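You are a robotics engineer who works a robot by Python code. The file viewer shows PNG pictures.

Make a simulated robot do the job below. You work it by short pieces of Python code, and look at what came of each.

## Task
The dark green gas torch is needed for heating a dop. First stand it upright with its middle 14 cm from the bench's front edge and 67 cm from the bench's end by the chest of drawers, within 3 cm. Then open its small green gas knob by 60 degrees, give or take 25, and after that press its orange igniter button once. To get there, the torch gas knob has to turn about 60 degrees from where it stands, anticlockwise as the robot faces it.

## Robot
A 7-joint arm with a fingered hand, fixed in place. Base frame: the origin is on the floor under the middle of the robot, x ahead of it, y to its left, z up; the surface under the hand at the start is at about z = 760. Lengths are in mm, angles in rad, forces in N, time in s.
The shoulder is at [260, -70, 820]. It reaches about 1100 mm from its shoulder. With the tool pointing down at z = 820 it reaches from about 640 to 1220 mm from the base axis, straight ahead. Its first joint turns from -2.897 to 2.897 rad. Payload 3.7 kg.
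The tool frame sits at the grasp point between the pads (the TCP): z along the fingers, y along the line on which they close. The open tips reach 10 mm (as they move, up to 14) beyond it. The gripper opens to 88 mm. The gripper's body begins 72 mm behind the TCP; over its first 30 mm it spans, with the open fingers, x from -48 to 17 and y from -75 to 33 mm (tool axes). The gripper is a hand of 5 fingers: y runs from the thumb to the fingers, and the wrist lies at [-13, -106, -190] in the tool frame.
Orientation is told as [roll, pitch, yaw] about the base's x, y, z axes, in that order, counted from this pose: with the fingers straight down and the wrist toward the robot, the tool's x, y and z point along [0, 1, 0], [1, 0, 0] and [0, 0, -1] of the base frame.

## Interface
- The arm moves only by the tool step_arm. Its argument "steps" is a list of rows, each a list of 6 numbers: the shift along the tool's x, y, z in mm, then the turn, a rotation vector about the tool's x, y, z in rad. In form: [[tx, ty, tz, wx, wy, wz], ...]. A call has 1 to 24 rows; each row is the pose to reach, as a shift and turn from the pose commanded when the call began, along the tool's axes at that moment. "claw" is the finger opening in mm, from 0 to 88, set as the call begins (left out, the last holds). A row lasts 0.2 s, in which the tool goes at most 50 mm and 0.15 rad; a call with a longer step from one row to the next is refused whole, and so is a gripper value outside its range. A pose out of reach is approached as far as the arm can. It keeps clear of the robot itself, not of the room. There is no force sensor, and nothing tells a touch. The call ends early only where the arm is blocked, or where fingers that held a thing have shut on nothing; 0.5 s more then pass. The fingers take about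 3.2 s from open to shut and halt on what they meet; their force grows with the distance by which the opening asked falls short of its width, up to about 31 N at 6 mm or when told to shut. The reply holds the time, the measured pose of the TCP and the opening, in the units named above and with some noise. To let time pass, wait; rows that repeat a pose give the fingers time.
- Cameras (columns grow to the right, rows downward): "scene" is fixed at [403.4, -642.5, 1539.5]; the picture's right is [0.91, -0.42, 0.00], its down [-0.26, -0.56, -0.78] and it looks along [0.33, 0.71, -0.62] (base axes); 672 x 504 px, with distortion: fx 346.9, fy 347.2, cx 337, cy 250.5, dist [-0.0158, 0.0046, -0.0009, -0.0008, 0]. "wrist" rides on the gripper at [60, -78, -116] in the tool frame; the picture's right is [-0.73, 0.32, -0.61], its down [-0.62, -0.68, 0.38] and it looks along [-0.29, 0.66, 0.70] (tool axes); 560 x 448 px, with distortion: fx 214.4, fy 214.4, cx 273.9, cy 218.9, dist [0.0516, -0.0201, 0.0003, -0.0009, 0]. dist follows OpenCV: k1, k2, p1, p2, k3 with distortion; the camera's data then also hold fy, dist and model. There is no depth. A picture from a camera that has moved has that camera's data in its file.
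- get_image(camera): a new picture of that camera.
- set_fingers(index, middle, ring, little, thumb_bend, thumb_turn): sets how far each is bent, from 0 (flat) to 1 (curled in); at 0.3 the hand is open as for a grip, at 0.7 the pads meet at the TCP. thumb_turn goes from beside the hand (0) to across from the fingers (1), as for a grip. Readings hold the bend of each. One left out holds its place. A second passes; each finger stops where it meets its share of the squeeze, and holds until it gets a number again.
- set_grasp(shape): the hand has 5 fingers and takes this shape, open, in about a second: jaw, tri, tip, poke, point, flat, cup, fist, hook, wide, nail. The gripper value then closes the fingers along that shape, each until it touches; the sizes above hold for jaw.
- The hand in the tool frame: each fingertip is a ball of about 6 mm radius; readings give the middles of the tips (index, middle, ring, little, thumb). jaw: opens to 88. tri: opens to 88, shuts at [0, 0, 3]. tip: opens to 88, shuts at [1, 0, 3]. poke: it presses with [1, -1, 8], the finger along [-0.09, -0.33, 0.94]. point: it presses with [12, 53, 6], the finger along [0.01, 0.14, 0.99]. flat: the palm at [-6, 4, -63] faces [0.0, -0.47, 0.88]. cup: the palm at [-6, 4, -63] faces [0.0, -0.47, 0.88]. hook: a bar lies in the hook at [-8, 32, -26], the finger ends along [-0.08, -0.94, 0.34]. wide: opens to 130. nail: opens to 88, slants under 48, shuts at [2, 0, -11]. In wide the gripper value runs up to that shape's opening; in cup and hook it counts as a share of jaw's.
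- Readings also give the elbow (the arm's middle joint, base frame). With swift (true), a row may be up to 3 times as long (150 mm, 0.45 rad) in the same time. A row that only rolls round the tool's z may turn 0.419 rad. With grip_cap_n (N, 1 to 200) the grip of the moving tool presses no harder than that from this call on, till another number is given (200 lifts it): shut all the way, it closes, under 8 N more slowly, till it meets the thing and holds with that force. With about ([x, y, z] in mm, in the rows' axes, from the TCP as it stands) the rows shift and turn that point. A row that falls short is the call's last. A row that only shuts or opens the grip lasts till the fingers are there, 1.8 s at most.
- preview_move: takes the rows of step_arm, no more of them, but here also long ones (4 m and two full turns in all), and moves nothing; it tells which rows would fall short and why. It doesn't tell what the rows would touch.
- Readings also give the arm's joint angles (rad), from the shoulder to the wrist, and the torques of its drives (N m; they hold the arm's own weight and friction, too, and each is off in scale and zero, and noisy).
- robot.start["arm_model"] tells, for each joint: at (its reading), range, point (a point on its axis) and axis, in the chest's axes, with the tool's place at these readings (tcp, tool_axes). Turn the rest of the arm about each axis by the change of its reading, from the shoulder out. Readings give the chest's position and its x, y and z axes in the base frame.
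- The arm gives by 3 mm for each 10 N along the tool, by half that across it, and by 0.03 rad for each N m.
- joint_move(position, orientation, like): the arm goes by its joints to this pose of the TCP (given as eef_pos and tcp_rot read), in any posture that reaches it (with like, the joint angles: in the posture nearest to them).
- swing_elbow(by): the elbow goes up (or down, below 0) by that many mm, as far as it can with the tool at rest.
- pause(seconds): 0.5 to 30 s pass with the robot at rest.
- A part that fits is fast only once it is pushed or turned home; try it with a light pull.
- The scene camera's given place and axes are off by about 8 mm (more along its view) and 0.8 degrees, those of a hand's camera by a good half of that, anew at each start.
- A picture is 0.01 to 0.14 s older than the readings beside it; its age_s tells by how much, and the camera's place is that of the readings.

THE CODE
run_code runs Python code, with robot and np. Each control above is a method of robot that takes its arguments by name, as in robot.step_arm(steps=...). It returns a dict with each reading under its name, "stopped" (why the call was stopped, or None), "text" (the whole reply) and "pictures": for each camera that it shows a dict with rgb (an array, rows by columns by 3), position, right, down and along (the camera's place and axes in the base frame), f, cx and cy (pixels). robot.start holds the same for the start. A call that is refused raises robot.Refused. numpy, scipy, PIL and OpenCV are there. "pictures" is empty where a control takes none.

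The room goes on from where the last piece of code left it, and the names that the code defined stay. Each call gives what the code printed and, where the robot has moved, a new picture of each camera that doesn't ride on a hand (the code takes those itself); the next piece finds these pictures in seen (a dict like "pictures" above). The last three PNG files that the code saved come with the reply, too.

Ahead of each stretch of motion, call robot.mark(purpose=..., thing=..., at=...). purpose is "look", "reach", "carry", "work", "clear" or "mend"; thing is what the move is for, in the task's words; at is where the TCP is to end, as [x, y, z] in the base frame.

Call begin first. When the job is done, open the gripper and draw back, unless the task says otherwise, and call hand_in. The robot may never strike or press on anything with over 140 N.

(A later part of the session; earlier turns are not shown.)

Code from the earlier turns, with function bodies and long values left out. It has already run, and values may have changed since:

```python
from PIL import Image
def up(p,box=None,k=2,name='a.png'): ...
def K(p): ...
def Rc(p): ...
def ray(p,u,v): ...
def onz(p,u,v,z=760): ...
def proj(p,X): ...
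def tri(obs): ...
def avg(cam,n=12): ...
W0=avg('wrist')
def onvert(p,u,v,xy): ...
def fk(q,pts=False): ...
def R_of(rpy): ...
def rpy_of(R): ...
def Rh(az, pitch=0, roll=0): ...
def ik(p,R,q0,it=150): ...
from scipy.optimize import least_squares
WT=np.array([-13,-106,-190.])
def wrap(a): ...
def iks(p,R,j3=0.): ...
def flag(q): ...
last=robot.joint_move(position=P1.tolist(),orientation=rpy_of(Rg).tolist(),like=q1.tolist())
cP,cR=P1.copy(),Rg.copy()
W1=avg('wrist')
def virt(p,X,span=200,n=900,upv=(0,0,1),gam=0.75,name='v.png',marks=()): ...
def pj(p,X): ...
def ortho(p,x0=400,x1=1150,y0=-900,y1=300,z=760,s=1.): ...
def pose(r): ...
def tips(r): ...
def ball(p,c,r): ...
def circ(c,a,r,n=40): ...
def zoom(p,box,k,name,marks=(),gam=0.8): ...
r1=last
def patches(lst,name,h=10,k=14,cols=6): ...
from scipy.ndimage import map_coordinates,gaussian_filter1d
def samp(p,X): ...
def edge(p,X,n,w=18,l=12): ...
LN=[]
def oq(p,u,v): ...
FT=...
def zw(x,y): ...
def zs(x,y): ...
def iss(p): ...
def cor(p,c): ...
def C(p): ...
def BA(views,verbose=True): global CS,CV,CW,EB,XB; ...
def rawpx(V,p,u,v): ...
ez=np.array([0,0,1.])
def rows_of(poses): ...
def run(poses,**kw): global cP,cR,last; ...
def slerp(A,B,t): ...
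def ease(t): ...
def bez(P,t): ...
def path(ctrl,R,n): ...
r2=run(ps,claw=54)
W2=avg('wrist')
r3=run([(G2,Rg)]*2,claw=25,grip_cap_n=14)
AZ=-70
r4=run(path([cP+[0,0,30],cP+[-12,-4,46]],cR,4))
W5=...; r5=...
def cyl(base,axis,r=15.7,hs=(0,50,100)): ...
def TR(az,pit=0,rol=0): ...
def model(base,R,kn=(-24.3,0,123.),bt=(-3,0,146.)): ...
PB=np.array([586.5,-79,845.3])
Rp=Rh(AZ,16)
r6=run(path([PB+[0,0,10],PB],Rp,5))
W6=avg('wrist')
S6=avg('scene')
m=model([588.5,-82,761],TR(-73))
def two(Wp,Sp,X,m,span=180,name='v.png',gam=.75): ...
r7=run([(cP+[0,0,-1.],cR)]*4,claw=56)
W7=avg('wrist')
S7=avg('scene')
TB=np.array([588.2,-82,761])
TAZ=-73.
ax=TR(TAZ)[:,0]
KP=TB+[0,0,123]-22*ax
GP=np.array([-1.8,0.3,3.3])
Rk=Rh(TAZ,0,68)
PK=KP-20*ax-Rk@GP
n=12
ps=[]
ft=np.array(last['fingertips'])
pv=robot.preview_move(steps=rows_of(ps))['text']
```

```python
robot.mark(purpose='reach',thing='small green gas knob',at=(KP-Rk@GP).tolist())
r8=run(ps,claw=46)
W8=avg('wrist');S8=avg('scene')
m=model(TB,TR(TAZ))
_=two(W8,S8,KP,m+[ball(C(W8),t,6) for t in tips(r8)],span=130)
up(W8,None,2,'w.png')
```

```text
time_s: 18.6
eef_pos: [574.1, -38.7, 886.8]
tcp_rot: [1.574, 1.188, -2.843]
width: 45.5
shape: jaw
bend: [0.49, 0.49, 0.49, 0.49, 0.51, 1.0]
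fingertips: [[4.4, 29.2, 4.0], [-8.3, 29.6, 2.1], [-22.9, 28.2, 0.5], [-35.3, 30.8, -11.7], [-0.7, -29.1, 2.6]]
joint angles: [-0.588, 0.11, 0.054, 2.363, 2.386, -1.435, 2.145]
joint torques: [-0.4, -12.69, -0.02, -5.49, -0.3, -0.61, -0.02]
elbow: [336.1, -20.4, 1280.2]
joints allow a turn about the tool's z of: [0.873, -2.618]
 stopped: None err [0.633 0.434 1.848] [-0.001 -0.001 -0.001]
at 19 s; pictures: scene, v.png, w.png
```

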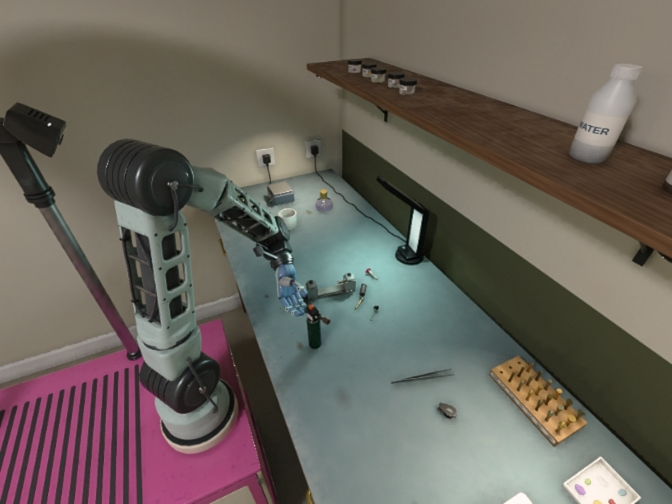

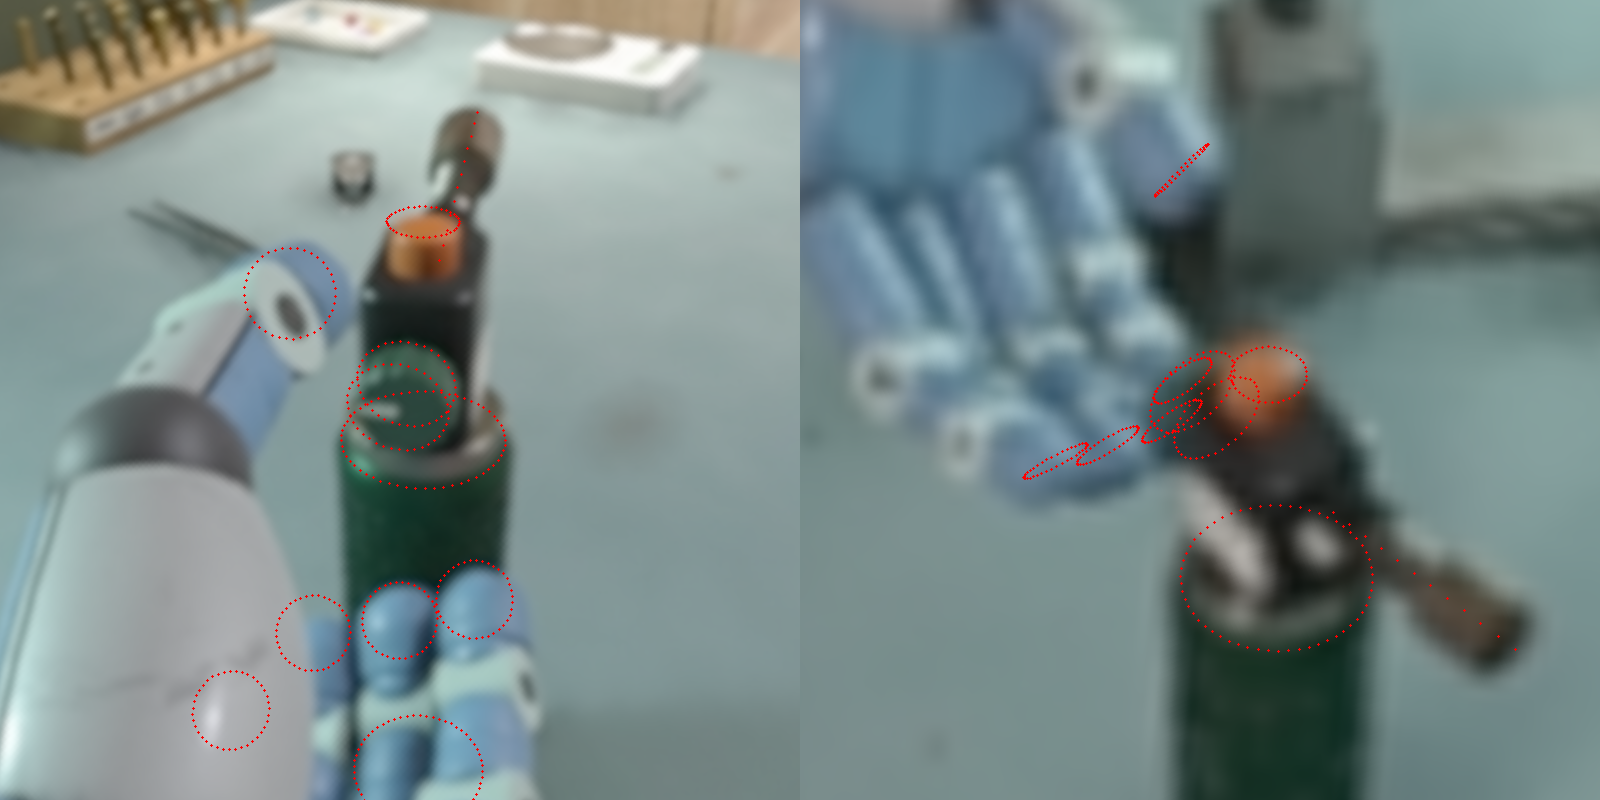

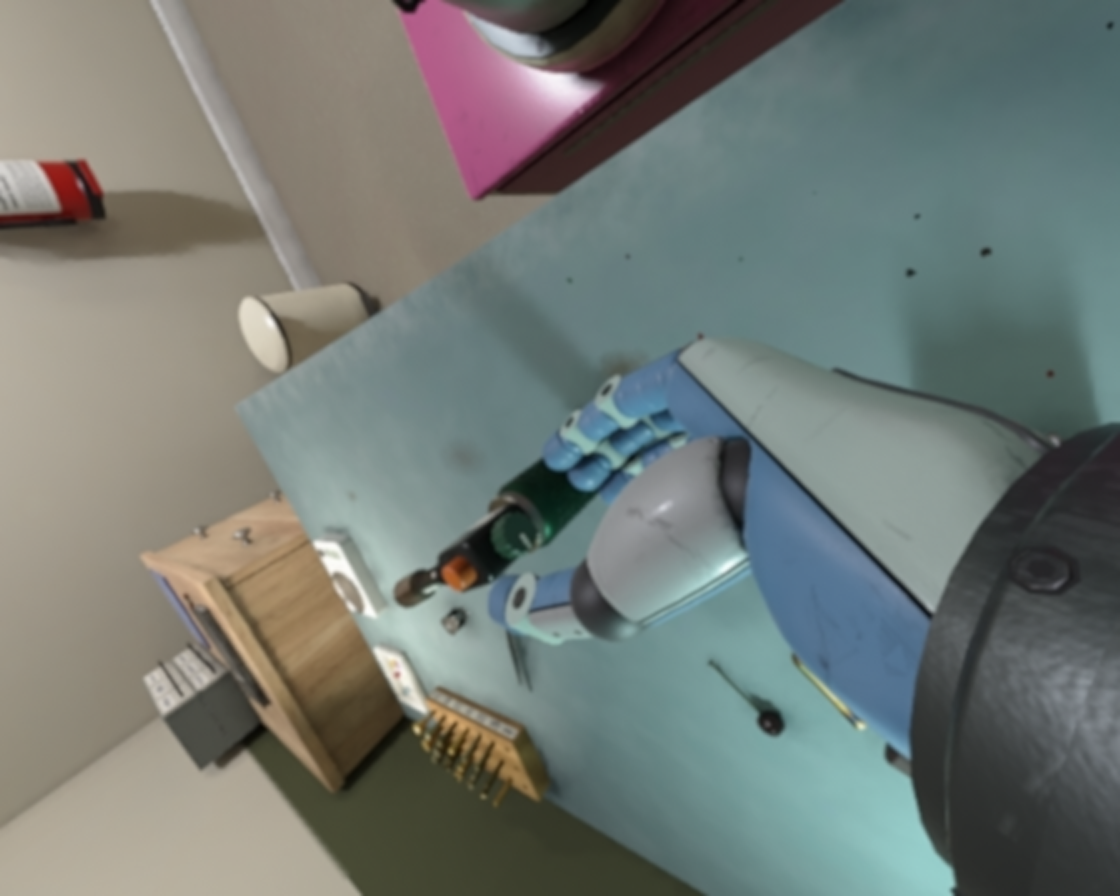

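```python
A7=virt(W7,KP+8*ax+[0,0,4],70,n=800,name=None,gam=.6);A8=virt(W8,KP+8*ax+[0,0,4],70,n=800,name=None,gam=.6)
Image.fromarray(np.hstack([A7['rgb'],A8['rgb']])).save('v.png')
L=[]
for W in(W7,W8):
    for i in(8,12,14,15,16,17):L.append((W,*pj(C(W),XB[i])[0]))
for i in(5,6,7):L.append((W8,*pj(C(W8),XB[i])[0]))
L+=[(W8,117.3,202.5),(W8,455,136),(W8,492.4,125.3),(W8,284.3,139.8)]
for u in((455,136),(492.4,125.3),(284.3,139.8)):L.append((S8,*pj(C(S8),onz(C(W8),*u,EB[0]))[0]))
L.append((S8,*pj(C(S8),TB+TR(TAZ)@[-3,0,146])[0]))
patches(L,'p.png',k=11)
print('corner',onz(C(W8),117.3,202.5,EB[0]),[edge(C(W8),[448,y,EB[0]],[1,0,0])[0].round(1) for y in(0,-100,-200,-400)])
for r in(r1,r2,r5,r6,r7,r8):print(fk(np.array(r['joint angles']))[0]-r['eef_pos'])
```

```text
corner [ 450.025 -724.913  760.936] [np.float64(449.7), np.float64(435.3), np.float64(449.7), np.float64(449.1)]
[-0.703 -1.227  1.663]
[-1.236  0.349  3.484]
[-1.245 -0.298  2.793]
[-1.281 -0.986  1.286]
[-0.835 -0.27   1.44 ]
[-1.556 -0.553  1.126]
at 19 s; pictures: v.png, p.png
```

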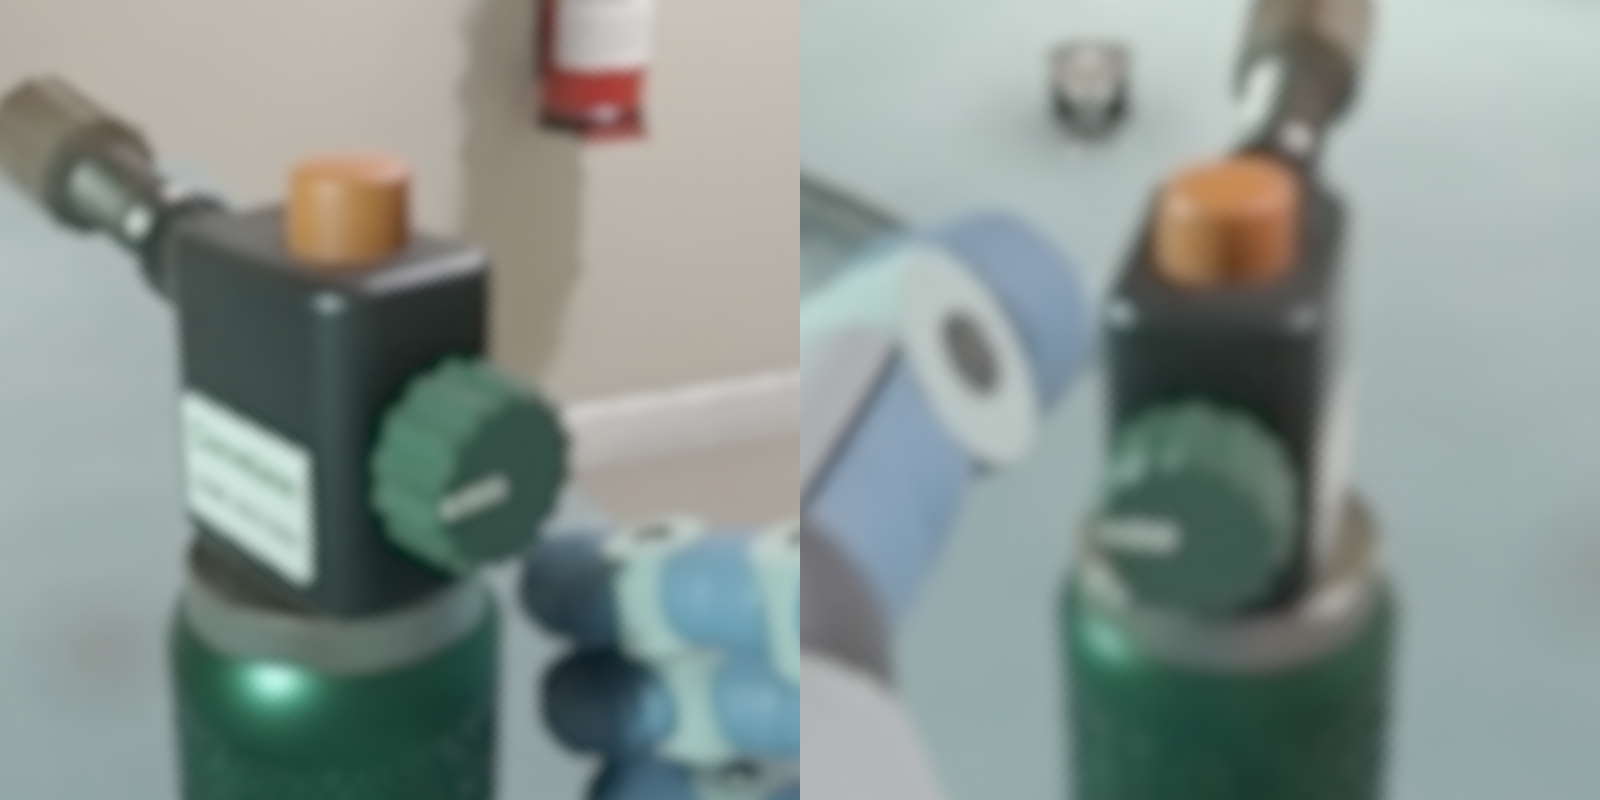

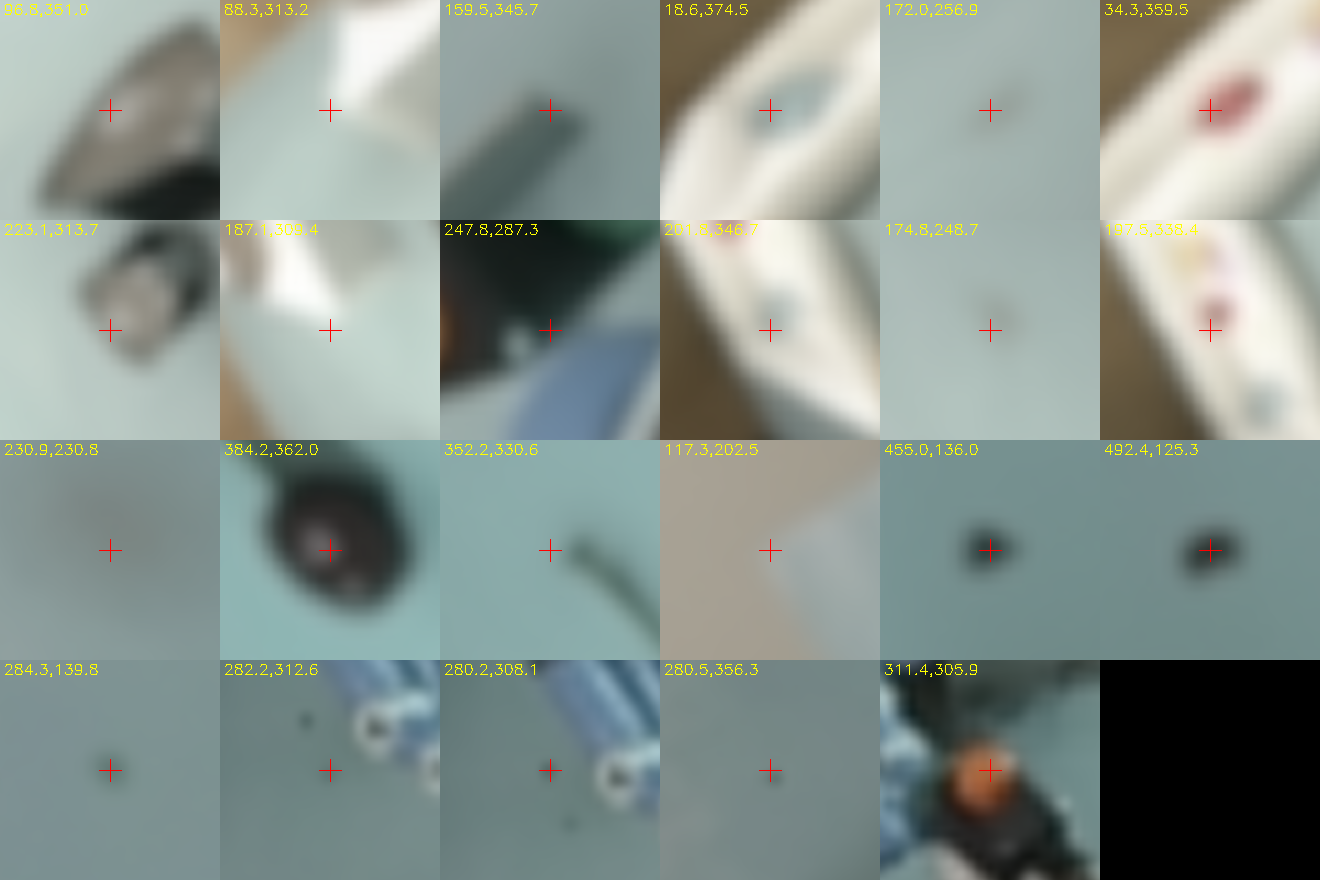

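```python
FT[8][0].extend([(W7,97.3,351.1),(W8,225,312.3)]);FT[12][0].extend([(W7,88.8,313),(W8,188.3,308.5)]);FT[15][0].extend([(W7,20.5,374.2),(W8,202.2,345.2)])
FT[16][0].extend([(W7,172.2,256.8),(W8,175.3,247.5)]);FT[17][0].extend([(W7,36,359),(W8,198.1,336.8)])
FT[6][0].append((W8,384.9,361.5));FT[7][0].append((W8,354.6,330.4))
FT+= [([(W8,454.7,135.9),(S8,282.1,312.9)],True,.4),([(W8,492.3,125.4),(S8,280.1,308.1)],True,.4),([(W8,284.4,139.7),(S8,280.8,356.6)],True,.4)]
def o7(u,v):return (W7,*rawpx(A7,W7,u,v))
def o8(u,v):return (W8,*rawpx(A8,W8,u-800,v))
n0=len(FT)
FT+=[([o7(350,170),o8(1230,183),(S8,310.9,306)],False,.3),([o7(476,498),o8(1139,535)],False,.3),([o7(503,480),o8(1187,541)],False,.4),([o7(70,148),(W8,*rawpx(_[0],C(W8),467,150))],False,1.)]
for x in(470,520,580,620,860):LN.append(('right',W8,pj(C(W8),edge(C(W8),[x,-735,EB[0]],[0,1,0],w=25))[0]))
for y in(0,-200,-400,-600):LN.append(('front',W8,pj(C(W8),edge(C(W8),[449,y,EB[0]],[1,0,0],w=10))[0]))
for x in(560,620,860):LN.append(('right',W7,pj(C(W7),edge(C(W7),[x,-745,EB[0]],[0,1,0],w=25))[0]))
LN.pop(46)
VW=[W0,W1,W2,W5,W7,W8];BA(VW);print(XB[n0:])
```

```text
[-1.3 -0.3  0.4]
[0.3 0.2 0.9]
[-0.1  0.2  0.3]
[-1.2 -2.   0.1]
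[-0.2]
[ 0.1 -0.1  0.1  0.5 -0.2  0.   0.2  0.2  1.2  0.   0.1  0.2 -0.5  0.4 -1.1  0.   1.   0.5 -0.   0.2 -0.  -0.1 -0.2 -0.  -0.1 -0.5 -0.5  0.  -0.4 -0.2 -0.5
 -0.4 -0.  -0.8 -0.9 -0.5]
[-0.  0.  0. -0.  0.]
[ 0.2 -0.1 -0.1  0.1  0. ]
[ 0.5  0.2 -0.1  0.1  0. ]
[-0.1 -0.2  0.1  0.  -0. ]
[ 0.1 -0.  -0.1  0.1  0. ]
[ 0.5 -0.8  0.2  0.9 -0.1]
[-0.1 -0.2 -0.  -0.1  0.  -0.1]
[-0.8  0.1 -0.7  0.3 -1.3 -0.3]
[ 0.2 -0.3 -0.6  0.1  0.4  0.   1.1 -0.2 -2.1  1. ]
[ 0.  -0.1  0.1  0.  -0.  -0. ]
[-0.   0.1 -0.1 -0. ]
[ 0.3 -0.1 -0.2  0.1 -0.7  0.5  2.6  0.2]
[ 0.5 -0.5  0.4 -0.2  0.1  0.4  0.4  0.2 -0.3 -0.1]
[ 0.2  0.3  0.8 -0.  -0.5  0. ]
[-0.1 -0.  -0.  -0.1  0.1  0.4  0.   0.2]
[-0.   0.2  0.1 -0.   0.2 -0.1  0.2  0.1 -0.6 -0.1  0.8  0.3]
[-0.4  0.3 -0.1  1.   0.6  0.1  0.3  0.5  0.1]
[ 0.3 -0.6 -0.6 -0.2  0.5 -0.  -0.5  0.7 -0.4  0.4  0.6  0.6]
[-0. -0.  0.  0.]
[-0.   0.  -0.1 -0.1 -0. ]
[0.1 0.  0.  0.5 0.1]
[ 0.2  0.2 -0.6  0.4  0.1]
[-0.4 -0.3  0.5 -0.5  0.2 -0. ]
[-0.2 -0.1  0.2 -0.2]
[ 0.8  0.3 -1.3  0.7]
[-0.1 -0.   0.1 -0.1]
[0.4 0.8]
[ 0.4 -0.4]
[-0.4  0.5]
[ 0.3 -0.9]
[-1.5 -0.5]
[-0.9 -0.7]
[ 0.2  0.3  0.2  0.2  0.1  0.1 -0.1  0.1 -0.   0.1 -0.2 -0.   0.1  0.1  0.1 -0.  -0.1  0.1  0.3  0.3 -0.1 -0.4 -0.3  1.2  1.3  1.1 -0.1  0.1  0.2  0.3 -0.
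 -0.1  0.1 -0.4 -0.3 -0.   0.  -0.2  0.3 -0.1  0.1  0.1 -1.3 -0.3  0.5 -0.   0.   0.2 -0.  -0.1  0.4 -0.5 -0.6 -0.  -0.2  0.5  0.1 -0.1]
rms 0.4774391514778562 2.646676200831962
[-6.482 -1.573  3.901  0.003  0.002  0.008] [2.645 2.359 3.077 0.002 0.002 0.002]
[-0.37   0.487  1.612 -0.006 -0.01   0.   ] [0.431 0.466 0.874 0.002 0.002 0.001]
[ 759.539 1084.234  448.658  898.716 -749.121] [1.151 2.186 0.786 2.491 4.454]
[[ 0.064 -0.052  0.081  0.001 -0.     0.   ]
 [ 0.155  0.13   0.822  0.     0.     0.   ]
 [-0.337  0.291 -0.756  0.     0.002  0.001]
 [-0.016  0.119 -0.025 -0.    -0.    -0.   ]
 [-0.047 -0.348 -0.347  0.    -0.001 -0.   ]
 [-0.317 -0.287 -0.001 -0.002 -0.002 -0.001]]
[[ 586.309  -79.736  906.364]
 [ 583.486  -58.061  883.585]
 [ 579.952  -60.195  883.424]
 [ 603.154 -131.219  899.601]]
at 19 s; pictures: none, as the robot has not moved
```

```python
def C(p):
    if iss(p):return cor(p,CS)
    ids=[id(v) for v in VW]
    return cor(p,CW+(CV[ids.index(id(p))] if id(p) in ids else 0))
TAZ=-72.;RT=TR(TAZ);ax=RT[:,0];KF=np.array([579.9,-60.2,883.5]);TB=KF+24*ax;TB[2]=759.5
def seg(a,b,n=25):return np.linspace(a,b,n)
def kmodel():
    f=lambda *v:KF+RT@np.array(v,float)
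    return [circ(KF,ax,8.3),circ(KF+7.5*ax,ax,8.3),circ(XB[n0],ez,5.3),seg(f(10,9,14),f(10,-9,14)),seg(f(10,9,14),f(10,9,-19)),seg(f(10,-9,14),f(10,-9,-19)),seg(f(10,9,14),f(38,9,14)),circ(f(24,0,-25),ez,15.8,70),seg(f(0,1,0),f(0,8,0),8)]
_2=two(W7,W8,KF+8*ax+[0,0,4],kmodel(),span=70,gam=.6)
```

```text
at 19 s; pictures: v.png
```

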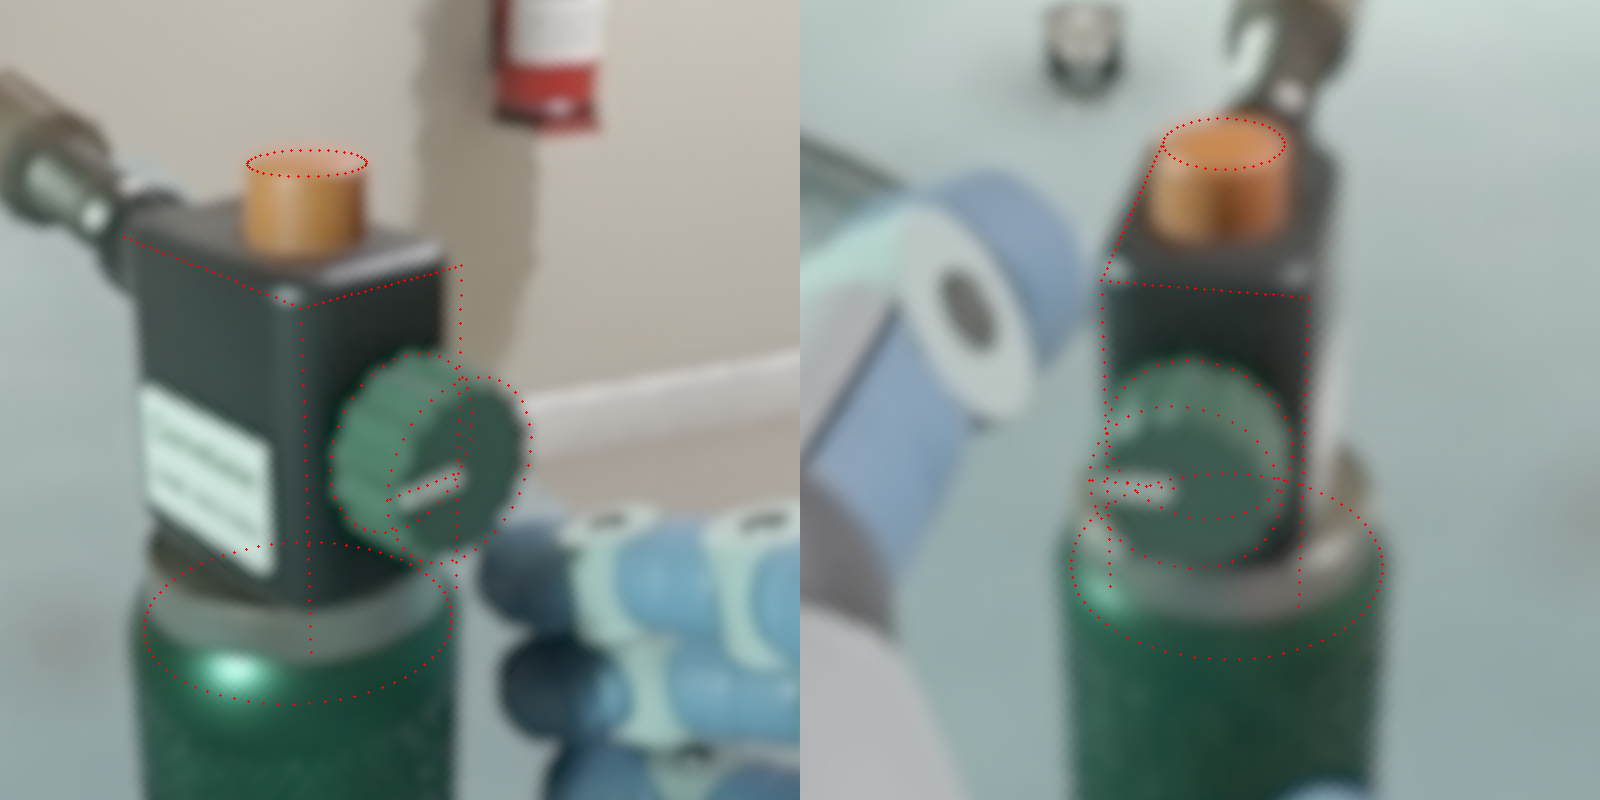

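```python
GP=np.array([-1.8,0.3,3.0]);KP=KF+2.7*ax-[0.2,0.4,1.3]
Rk=Rh(TAZ,0,68);PK=KP-Rk@GP
robot.mark(purpose='reach',thing='small green gas knob',at=PK.tolist())
r9=run(path([PK-6*ax,PK],Rk,5),claw=25)
W9=avg('wrist');S9=avg('scene')
def ball(p,c,r):
    a=c-p['position'];a/=np.linalg.norm(a);return circ(c,a,r)
V9=virt(C(W9),KF,80,n=900,marks=kmodel()[:3]+[ball(C(W9),t,6) for t in tips(r9)],gam=.65)
print((tips(r9)-KF)@RT, np.linalg.norm(((tips(r9)-KF)@RT)[:,1:],axis=1))
```

```text
time_s: 20.1
eef_pos: [577.1, -61.2, 883.4]
tcp_rot: [1.572, 1.182, -2.827]
width: 24.7
shape: jaw
bend: [0.59, 0.6, 0.58, 0.59, 0.59, 1.0]
fingertips: [[4.0, 17.8, 2.6], [-9.2, 18.1, 2.7], [-22.5, 19.5, 0.7], [-35.1, 21.3, -11.1], [0.7, -20.9, 3.9]]
joint angles: [-0.559, 0.094, 0.031, 2.393, 2.34, -1.396, 2.119]
joint torques: [-0.17, -12.43, -0.23, -5.33, -0.39, -0.71, -0.04]
elbow: [332.6, -22.1, 1279.8]
joints allow a turn about the tool's z of: [0.698, -2.443]
 stopped: None err [-1.027 -0.404  0.248] [-0.002  0.004 -0.001]
[[  2.686 -13.423 -15.054]
 [  2.796  -1.322 -20.335]
 [  0.807  10.456 -26.673]
 [-10.983  21.442 -33.121]
 [  3.982   4.3    19.507]] [20.169 20.378 28.65  39.455 19.976]
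at 20 s; pictures: scene, v.png
```

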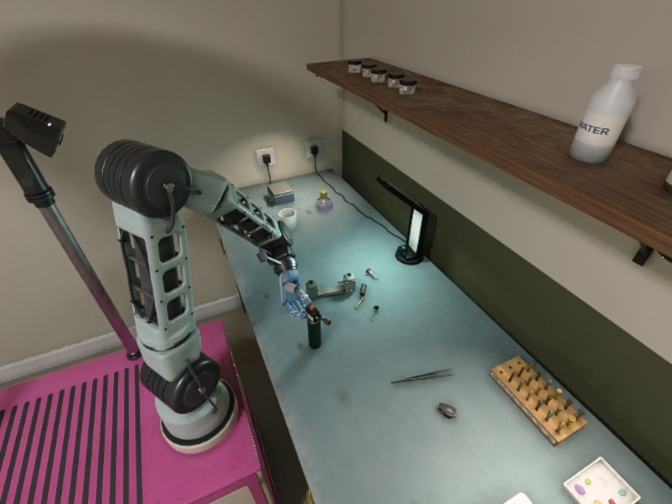

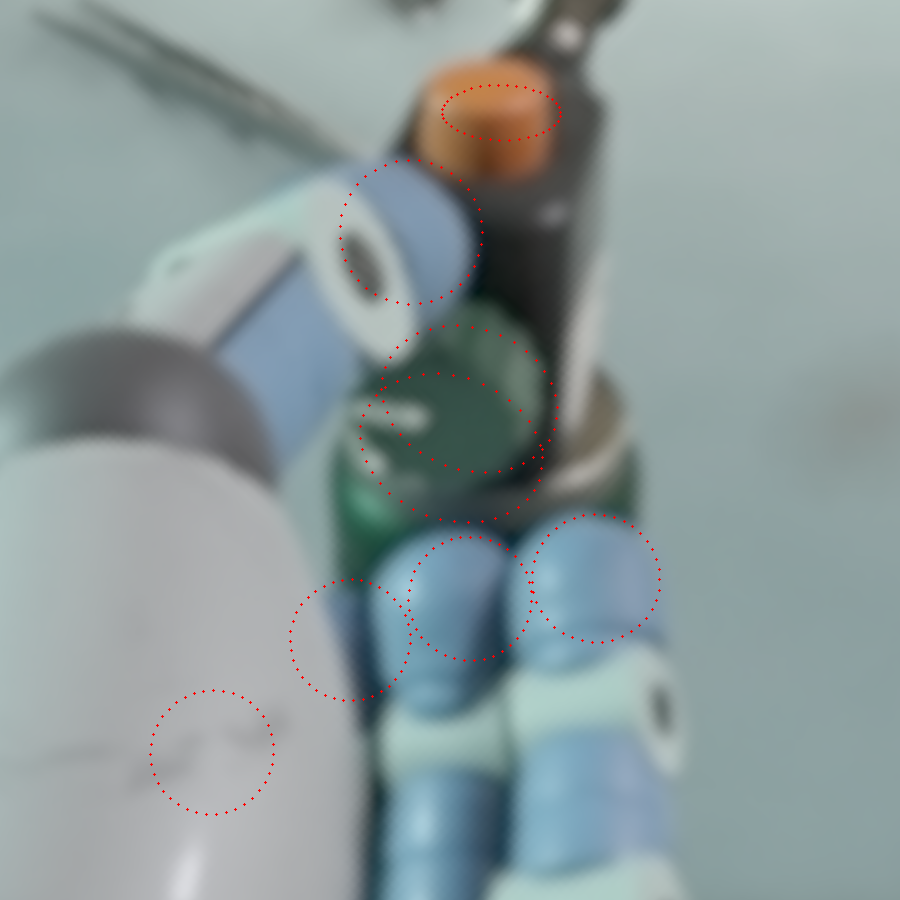

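```python
def shift(a,b,box):
    A=a['rgb'].mean(2).astype(np.float32);B=b['rgb'].mean(2).astype(np.float32)
    Y,X=np.mgrid[box[1]:box[3],box[0]:box[2]]
    r=least_squares(lambda x:(map_coordinates(B,[Y+x[1],X+x[0]],order=3,output=float)*x[2]+x[3]-A[Y,X]).ravel(),[.1,.1,1,0]);return r.x
print('nozzle',shift(S8,S9,(322,315,336,329)),'foot',shift(S8,S9,(306,335,324,352)))
Vn=virt(C(W9),KF,80,n=900,gam=.65,name='v.png')
print(np.array([r['fingertips'] for r in(r2,r3,r4,r7,r8,r9)]).mean(0))
p,R=pose(r9);print((W9['position']-p)@R, fk(np.array(r9['joint angles']))[0]-[-1.1,-.5,2]-cP)
for W,r in((W1,r1),(W2,r2),(W5,r5),(W7,r7),(W8,r8)):
    p,R=pose(r);print((W['position']-p)@R)
patches([(W9,*pj(C(W9),XB[i])[0]) for i in(6,16,17,18,19,20)],'p.png',k=11)
```

```text
nozzle [ 0.877  0.907  1.053 -5.071] foot [0.075 0.161 0.994 0.65 ]
[[  4.983  25.667   3.533]
 [ -8.85   25.9     2.733]
 [-22.9    25.617   0.5  ]
 [-35.933  26.3   -10.567]
 [ -0.033 -27.117   2.95 ]]
[  58.633  -79.241 -117.871] [-0.309 -0.079  0.199]
[  59.898  -77.672 -116.825]
[  61.566  -78.869 -116.003]
[  60.826  -78.018 -117.03 ]
[  59.812  -79.149 -116.681]
[  61.294  -76.913 -117.588]
at 20 s; pictures: v.png, p.png
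```

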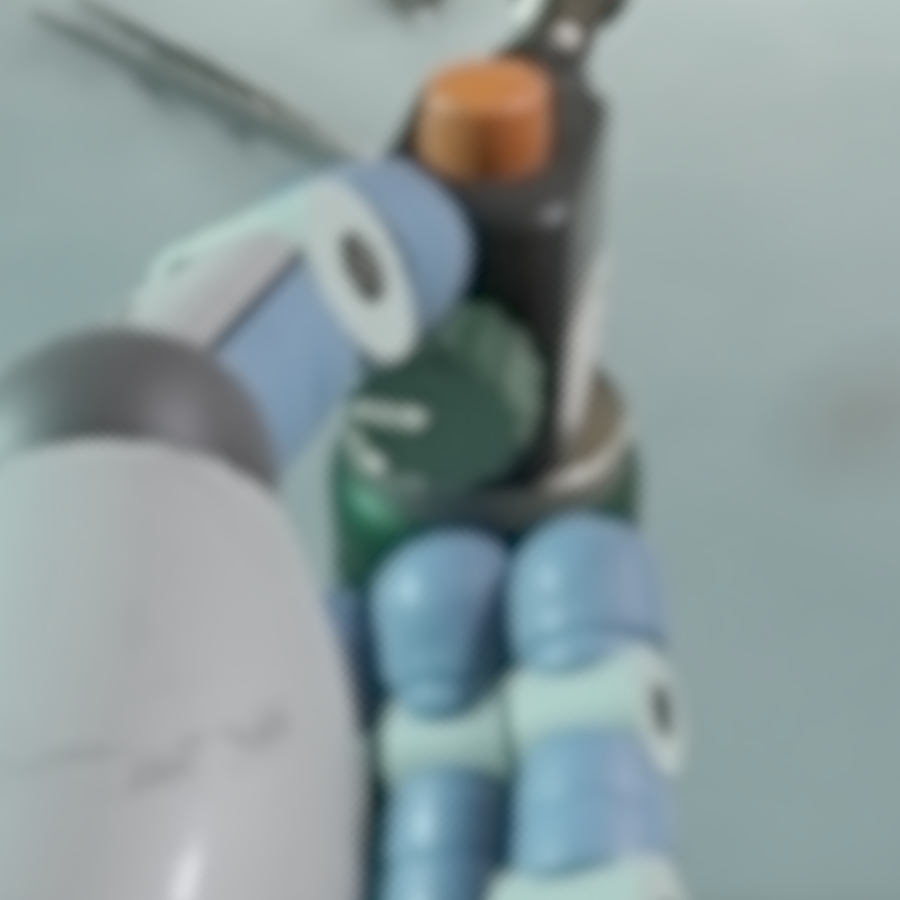

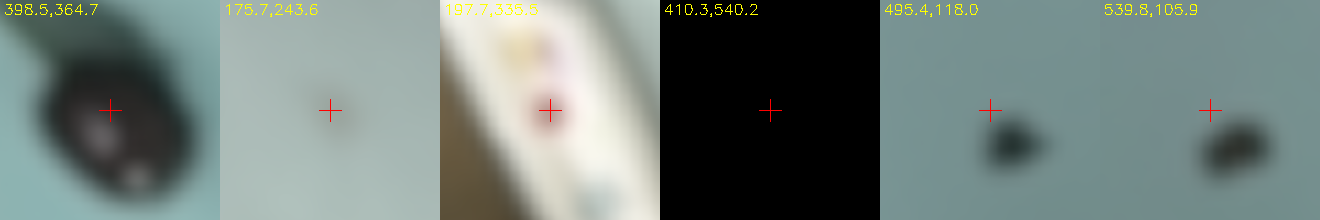

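```python
r10=run([(cP,cR)],claw=8,grip_cap_n=9)
W10=avg('wrist');S10=avg('scene')
print('nozzle',shift(S8,S10,(322,315,336,329)),'foot',shift(S8,S10,(306,335,324,352)))
V10=virt(C(W10),KF,80,n=900,marks=kmodel()[:3],gam=.65)
print((tips(r10)-KF)@RT, np.linalg.norm(((tips(r10)-KF)@RT)[:,1:],axis=1))
```

```text
time_s: 21.2
eef_pos: [577.6, -59.5, 885.0]
tcp_rot: [1.576, 1.185, -2.824]
width: 12.5
shape: jaw
bend: [0.67, 0.67, 0.69, 0.69, 0.64, 1.0]
fingertips: [[4.5, 10.2, 3.6], [-8.9, 10.7, 1.8], [-22.6, 7.0, -0.1], [-36.5, 9.7, -11.2], [0.3, -13.0, 1.8]]
joint angles: [-0.56, 0.093, 0.031, 2.391, 2.339, -1.398, 2.119]
joint torques: [-0.23, -11.29, -0.15, -4.43, 0.14, 0.04, 0.03]
elbow: [329.0, -24.8, 1280.1]
joints allow a turn about the tool's z of: [0.698, -2.443]
 stopped: None err [-0.527  1.296  1.848] [-0.002  0.001 -0.001]
nozzle [-0.223  0.47   1.028 -1.006] foot [-0.028  0.265  0.997  0.047]
[[  2.228  -9.984  -6.25 ]
 [  0.455   2.246 -11.759]
 [ -1.422  16.334 -13.49 ]
 [-12.49   28.212 -21.244]
 [  0.406   2.64   13.661]] [11.779 11.972 21.184 35.316 13.914]
at 21 s; pictures: scene, v.png
```

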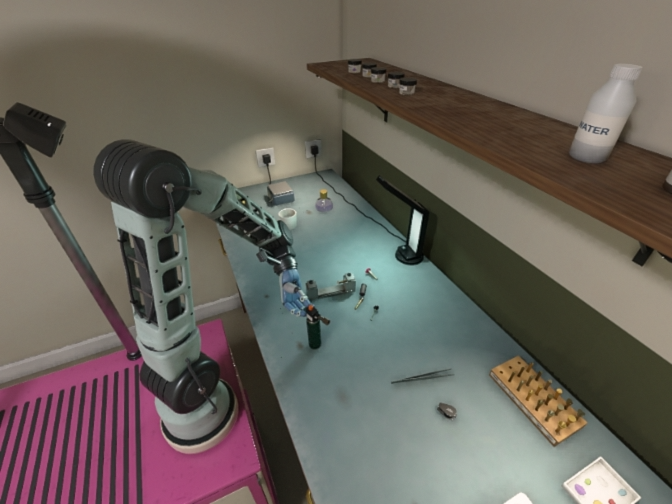

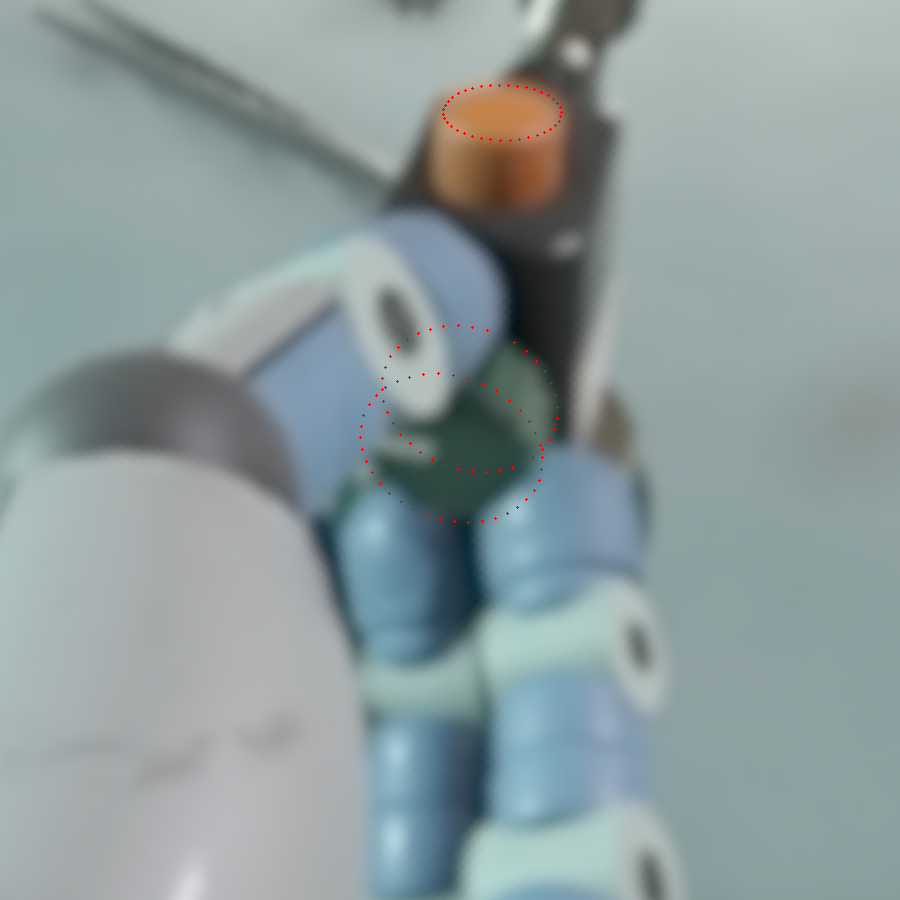

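```python
GP2=np.array([-2.1,-0.2,3.0]);KC=cP+cR@GP2
def kp(r):R=Rh(TAZ,0,r);return (KC-R@GP2,R)
robot.mark(purpose='work',thing='small green gas knob',at=kp(6)[0].tolist())
r11=run([kp(r) for r in(62,55,48)])
W11=avg('wrist');S11=avg('scene')
a,b=shift(S8,S11,(322,315,336,329)),shift(S8,S11,(306,335,324,352));print(a,b)
_2=two(W11,S11,KF,kmodel()[:3],span=110,name='a.png')
if max(np.abs(a[:2]).max(),np.abs(b[:2]).max())<1.2:
    r12=run([kp(r) for r in(41,33.5,26,18.5,11.5,6)])
    W12=avg('wrist');S12=avg('scene')
    print(shift(S8,S12,(322,315,336,329)),shift(S8,S12,(306,335,324,352)))
    _2=two(W12,S12,KF,kmodel()[:3],span=110)
```

```text
time_s: 22.3
eef_pos: [577.6, -59.8, 885.4]
tcp_rot: [1.568, 0.84, -2.825]
width: 12.4
shape: jaw
bend: [0.67, 0.67, 0.69, 0.69, 0.63, 1.0]
fingertips: [[4.5, 10.2, 3.6], [-8.9, 10.7, 1.8], [-22.6, 7.0, -0.1], [-36.5, 9.7, -11.2], [1.3, -12.9, 2.4]]
joint angles: [-0.541, 0.18, 0.031, 2.349, 2.402, -1.545, 1.855]
joint torques: [-0.06, -13.62, -0.21, -3.93, 0.07, 0.02, -0.03]
elbow: [364.7, -4.8, 1271.6]
joints allow a turn about the tool's z of: [1.047, -2.094]
 stopped: None err [-0.838  0.894  1.592] [ 0.002 -0.002  0.005]
[-0.098  0.204  0.999  1.918] [-0.072  0.271  1.004  0.04 ]
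time_s: 23.8
eef_pos: [578.2, -60.1, 884.8]
tcp_rot: [1.572, 0.104, -2.829]
width: 12.1
shape: jaw
bend: [0.66, 0.67, 0.7, 0.7, 0.64, 1.0]
fingertips: [[5.1, 10.7, 3.6], [-8.9, 10.7, 1.8], [-22.0, 5.5, 0.1], [-36.1, 8.2, -10.9], [1.6, -11.6, 2.1]]
joint angles: [-0.515, 0.37, 0.044, 2.325, 2.421, -1.862, 1.379]
joint torques: [-0.4, -17.27, -0.06, -3.16, -0.04, -0.26, -0.1]
elbow: [442.0, 33.8, 1238.6]
joints allow a turn about the tool's z of: [1.745, -1.396]
 stopped: None err [-1.452  0.2    0.181] [-0.001  0.    -0.002]
[ 0.568 -0.187  1.01   0.984] [-0.253  0.202  1.023 -1.348]
at 24 s; pictures: scene, a.png, v.png
```

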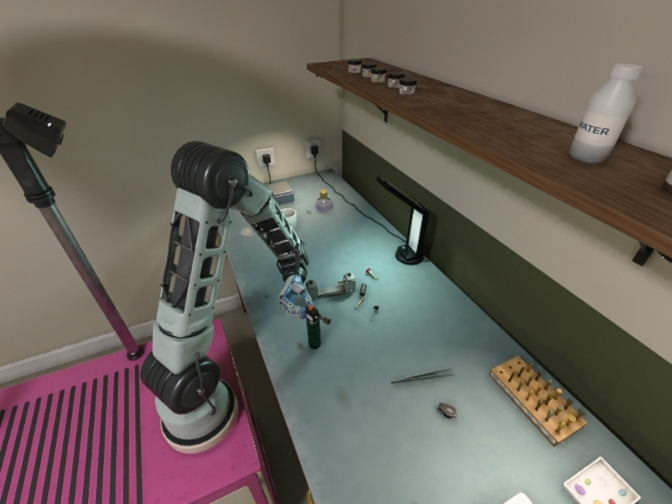

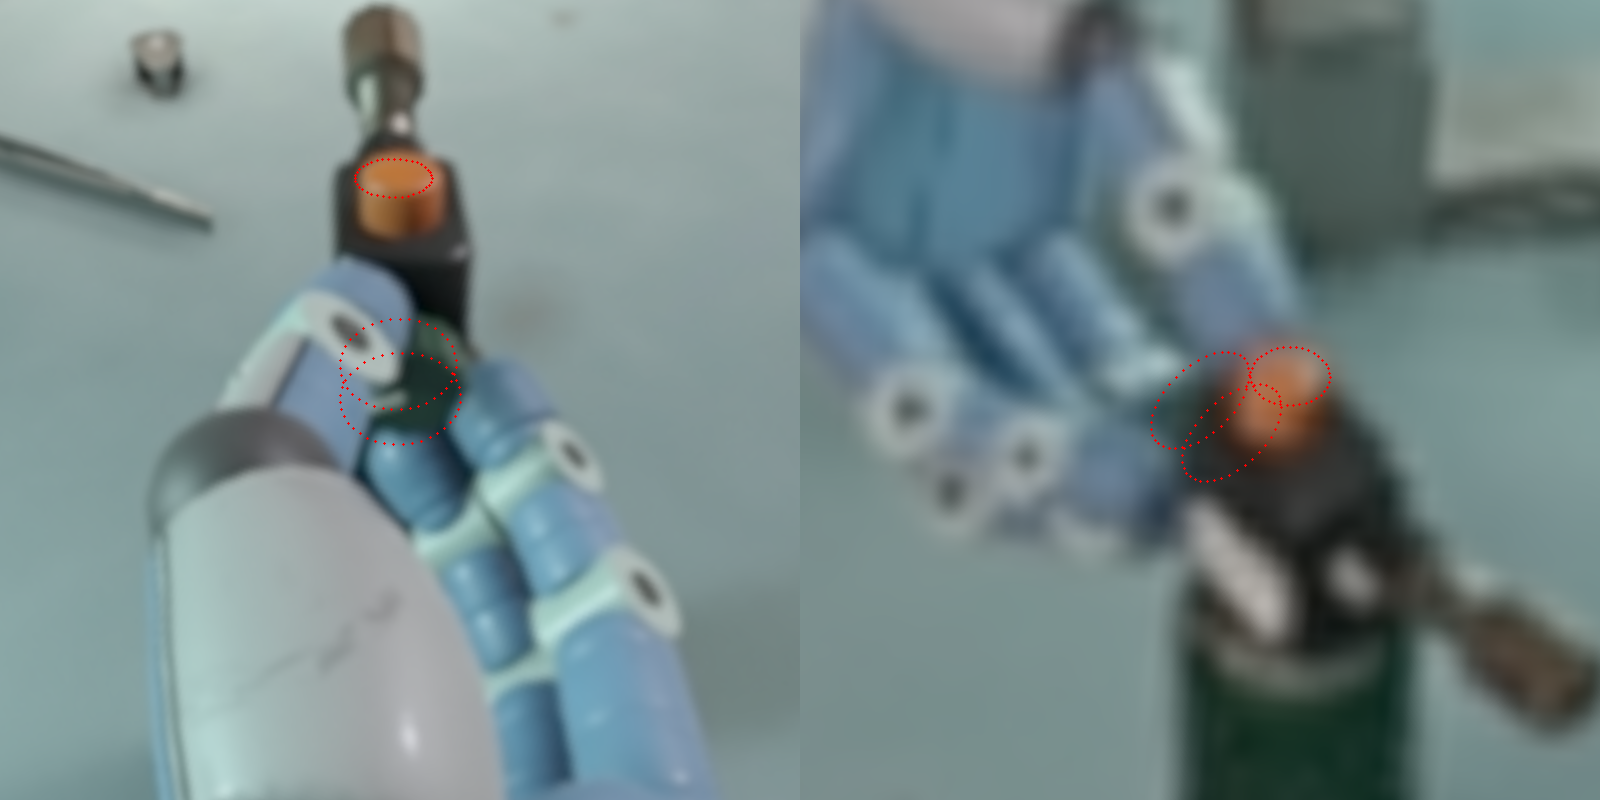

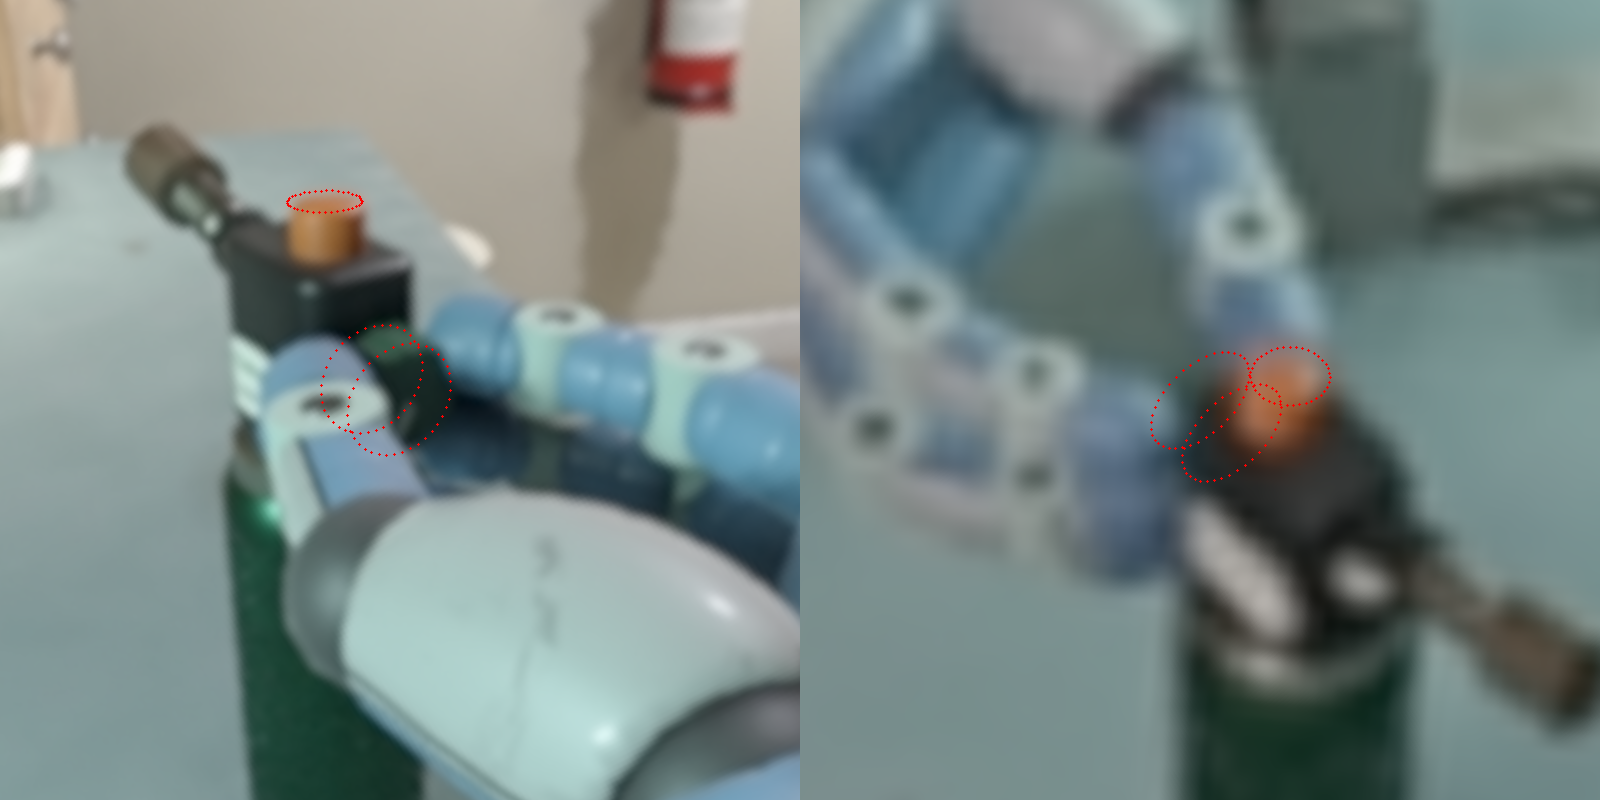

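```python
robot.mark(purpose='clear',thing='small green gas knob',at=cP.tolist())
r13=run([(cP,cR)],claw=34)
W13=avg('wrist');S13=avg('scene')
print(shift(S8,S13,(322,315,336,329)),shift(S8,S13,(306,335,324,352)))
_2=two(W13,S13,KF,kmodel()[:3],span=110,gam=.6)
def face(W,n=400,h=14):
    s=np.linspace(-h,h,n);U,V=np.meshgrid(s,s)
    im=samp(C(W),KF-U.ravel()[:,None]*RT[:,1]-V.ravel()[:,None]*ez).reshape(n,n,3)
    return ((np.clip(im,0,255)/255)**.55*255).astype(np.uint8)
Image.fromarray(np.hstack([face(W) for W in(W8,W11,W12,W13)])).save('f.png')
```

```text
time_s: 25.1
eef_pos: [578.4, -59.6, 884.8]
tcp_rot: [1.572, 0.106, -2.831]
width: 34.1
shape: jaw
bend: [0.55, 0.55, 0.55, 0.55, 0.54, 1.0]
fingertips: [[6.3, 22.5, 3.0], [-9.2, 23.3, 3.1], [-23.1, 23.2, -0.7], [-35.5, 24.8, -10.2], [-0.2, -24.1, 2.5]]
joint angles: [-0.515, 0.372, 0.044, 2.325, 2.421, -1.861, 1.381]
joint torques: [-0.59, -19.08, -0.13, -3.66, -0.15, -0.86, 0.03]
elbow: [438.6, 30.4, 1240.3]
joints allow a turn about the tool's z of: [1.745, -1.396]
 stopped: None err [-1.252  0.7    0.181] [-0.001 -0.002 -0.004]
[ 0.557 -0.494  1.011 -0.017] [-0.261  0.193  1.02  -0.982]
at 25 s; pictures: scene, v.png, f.png
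```

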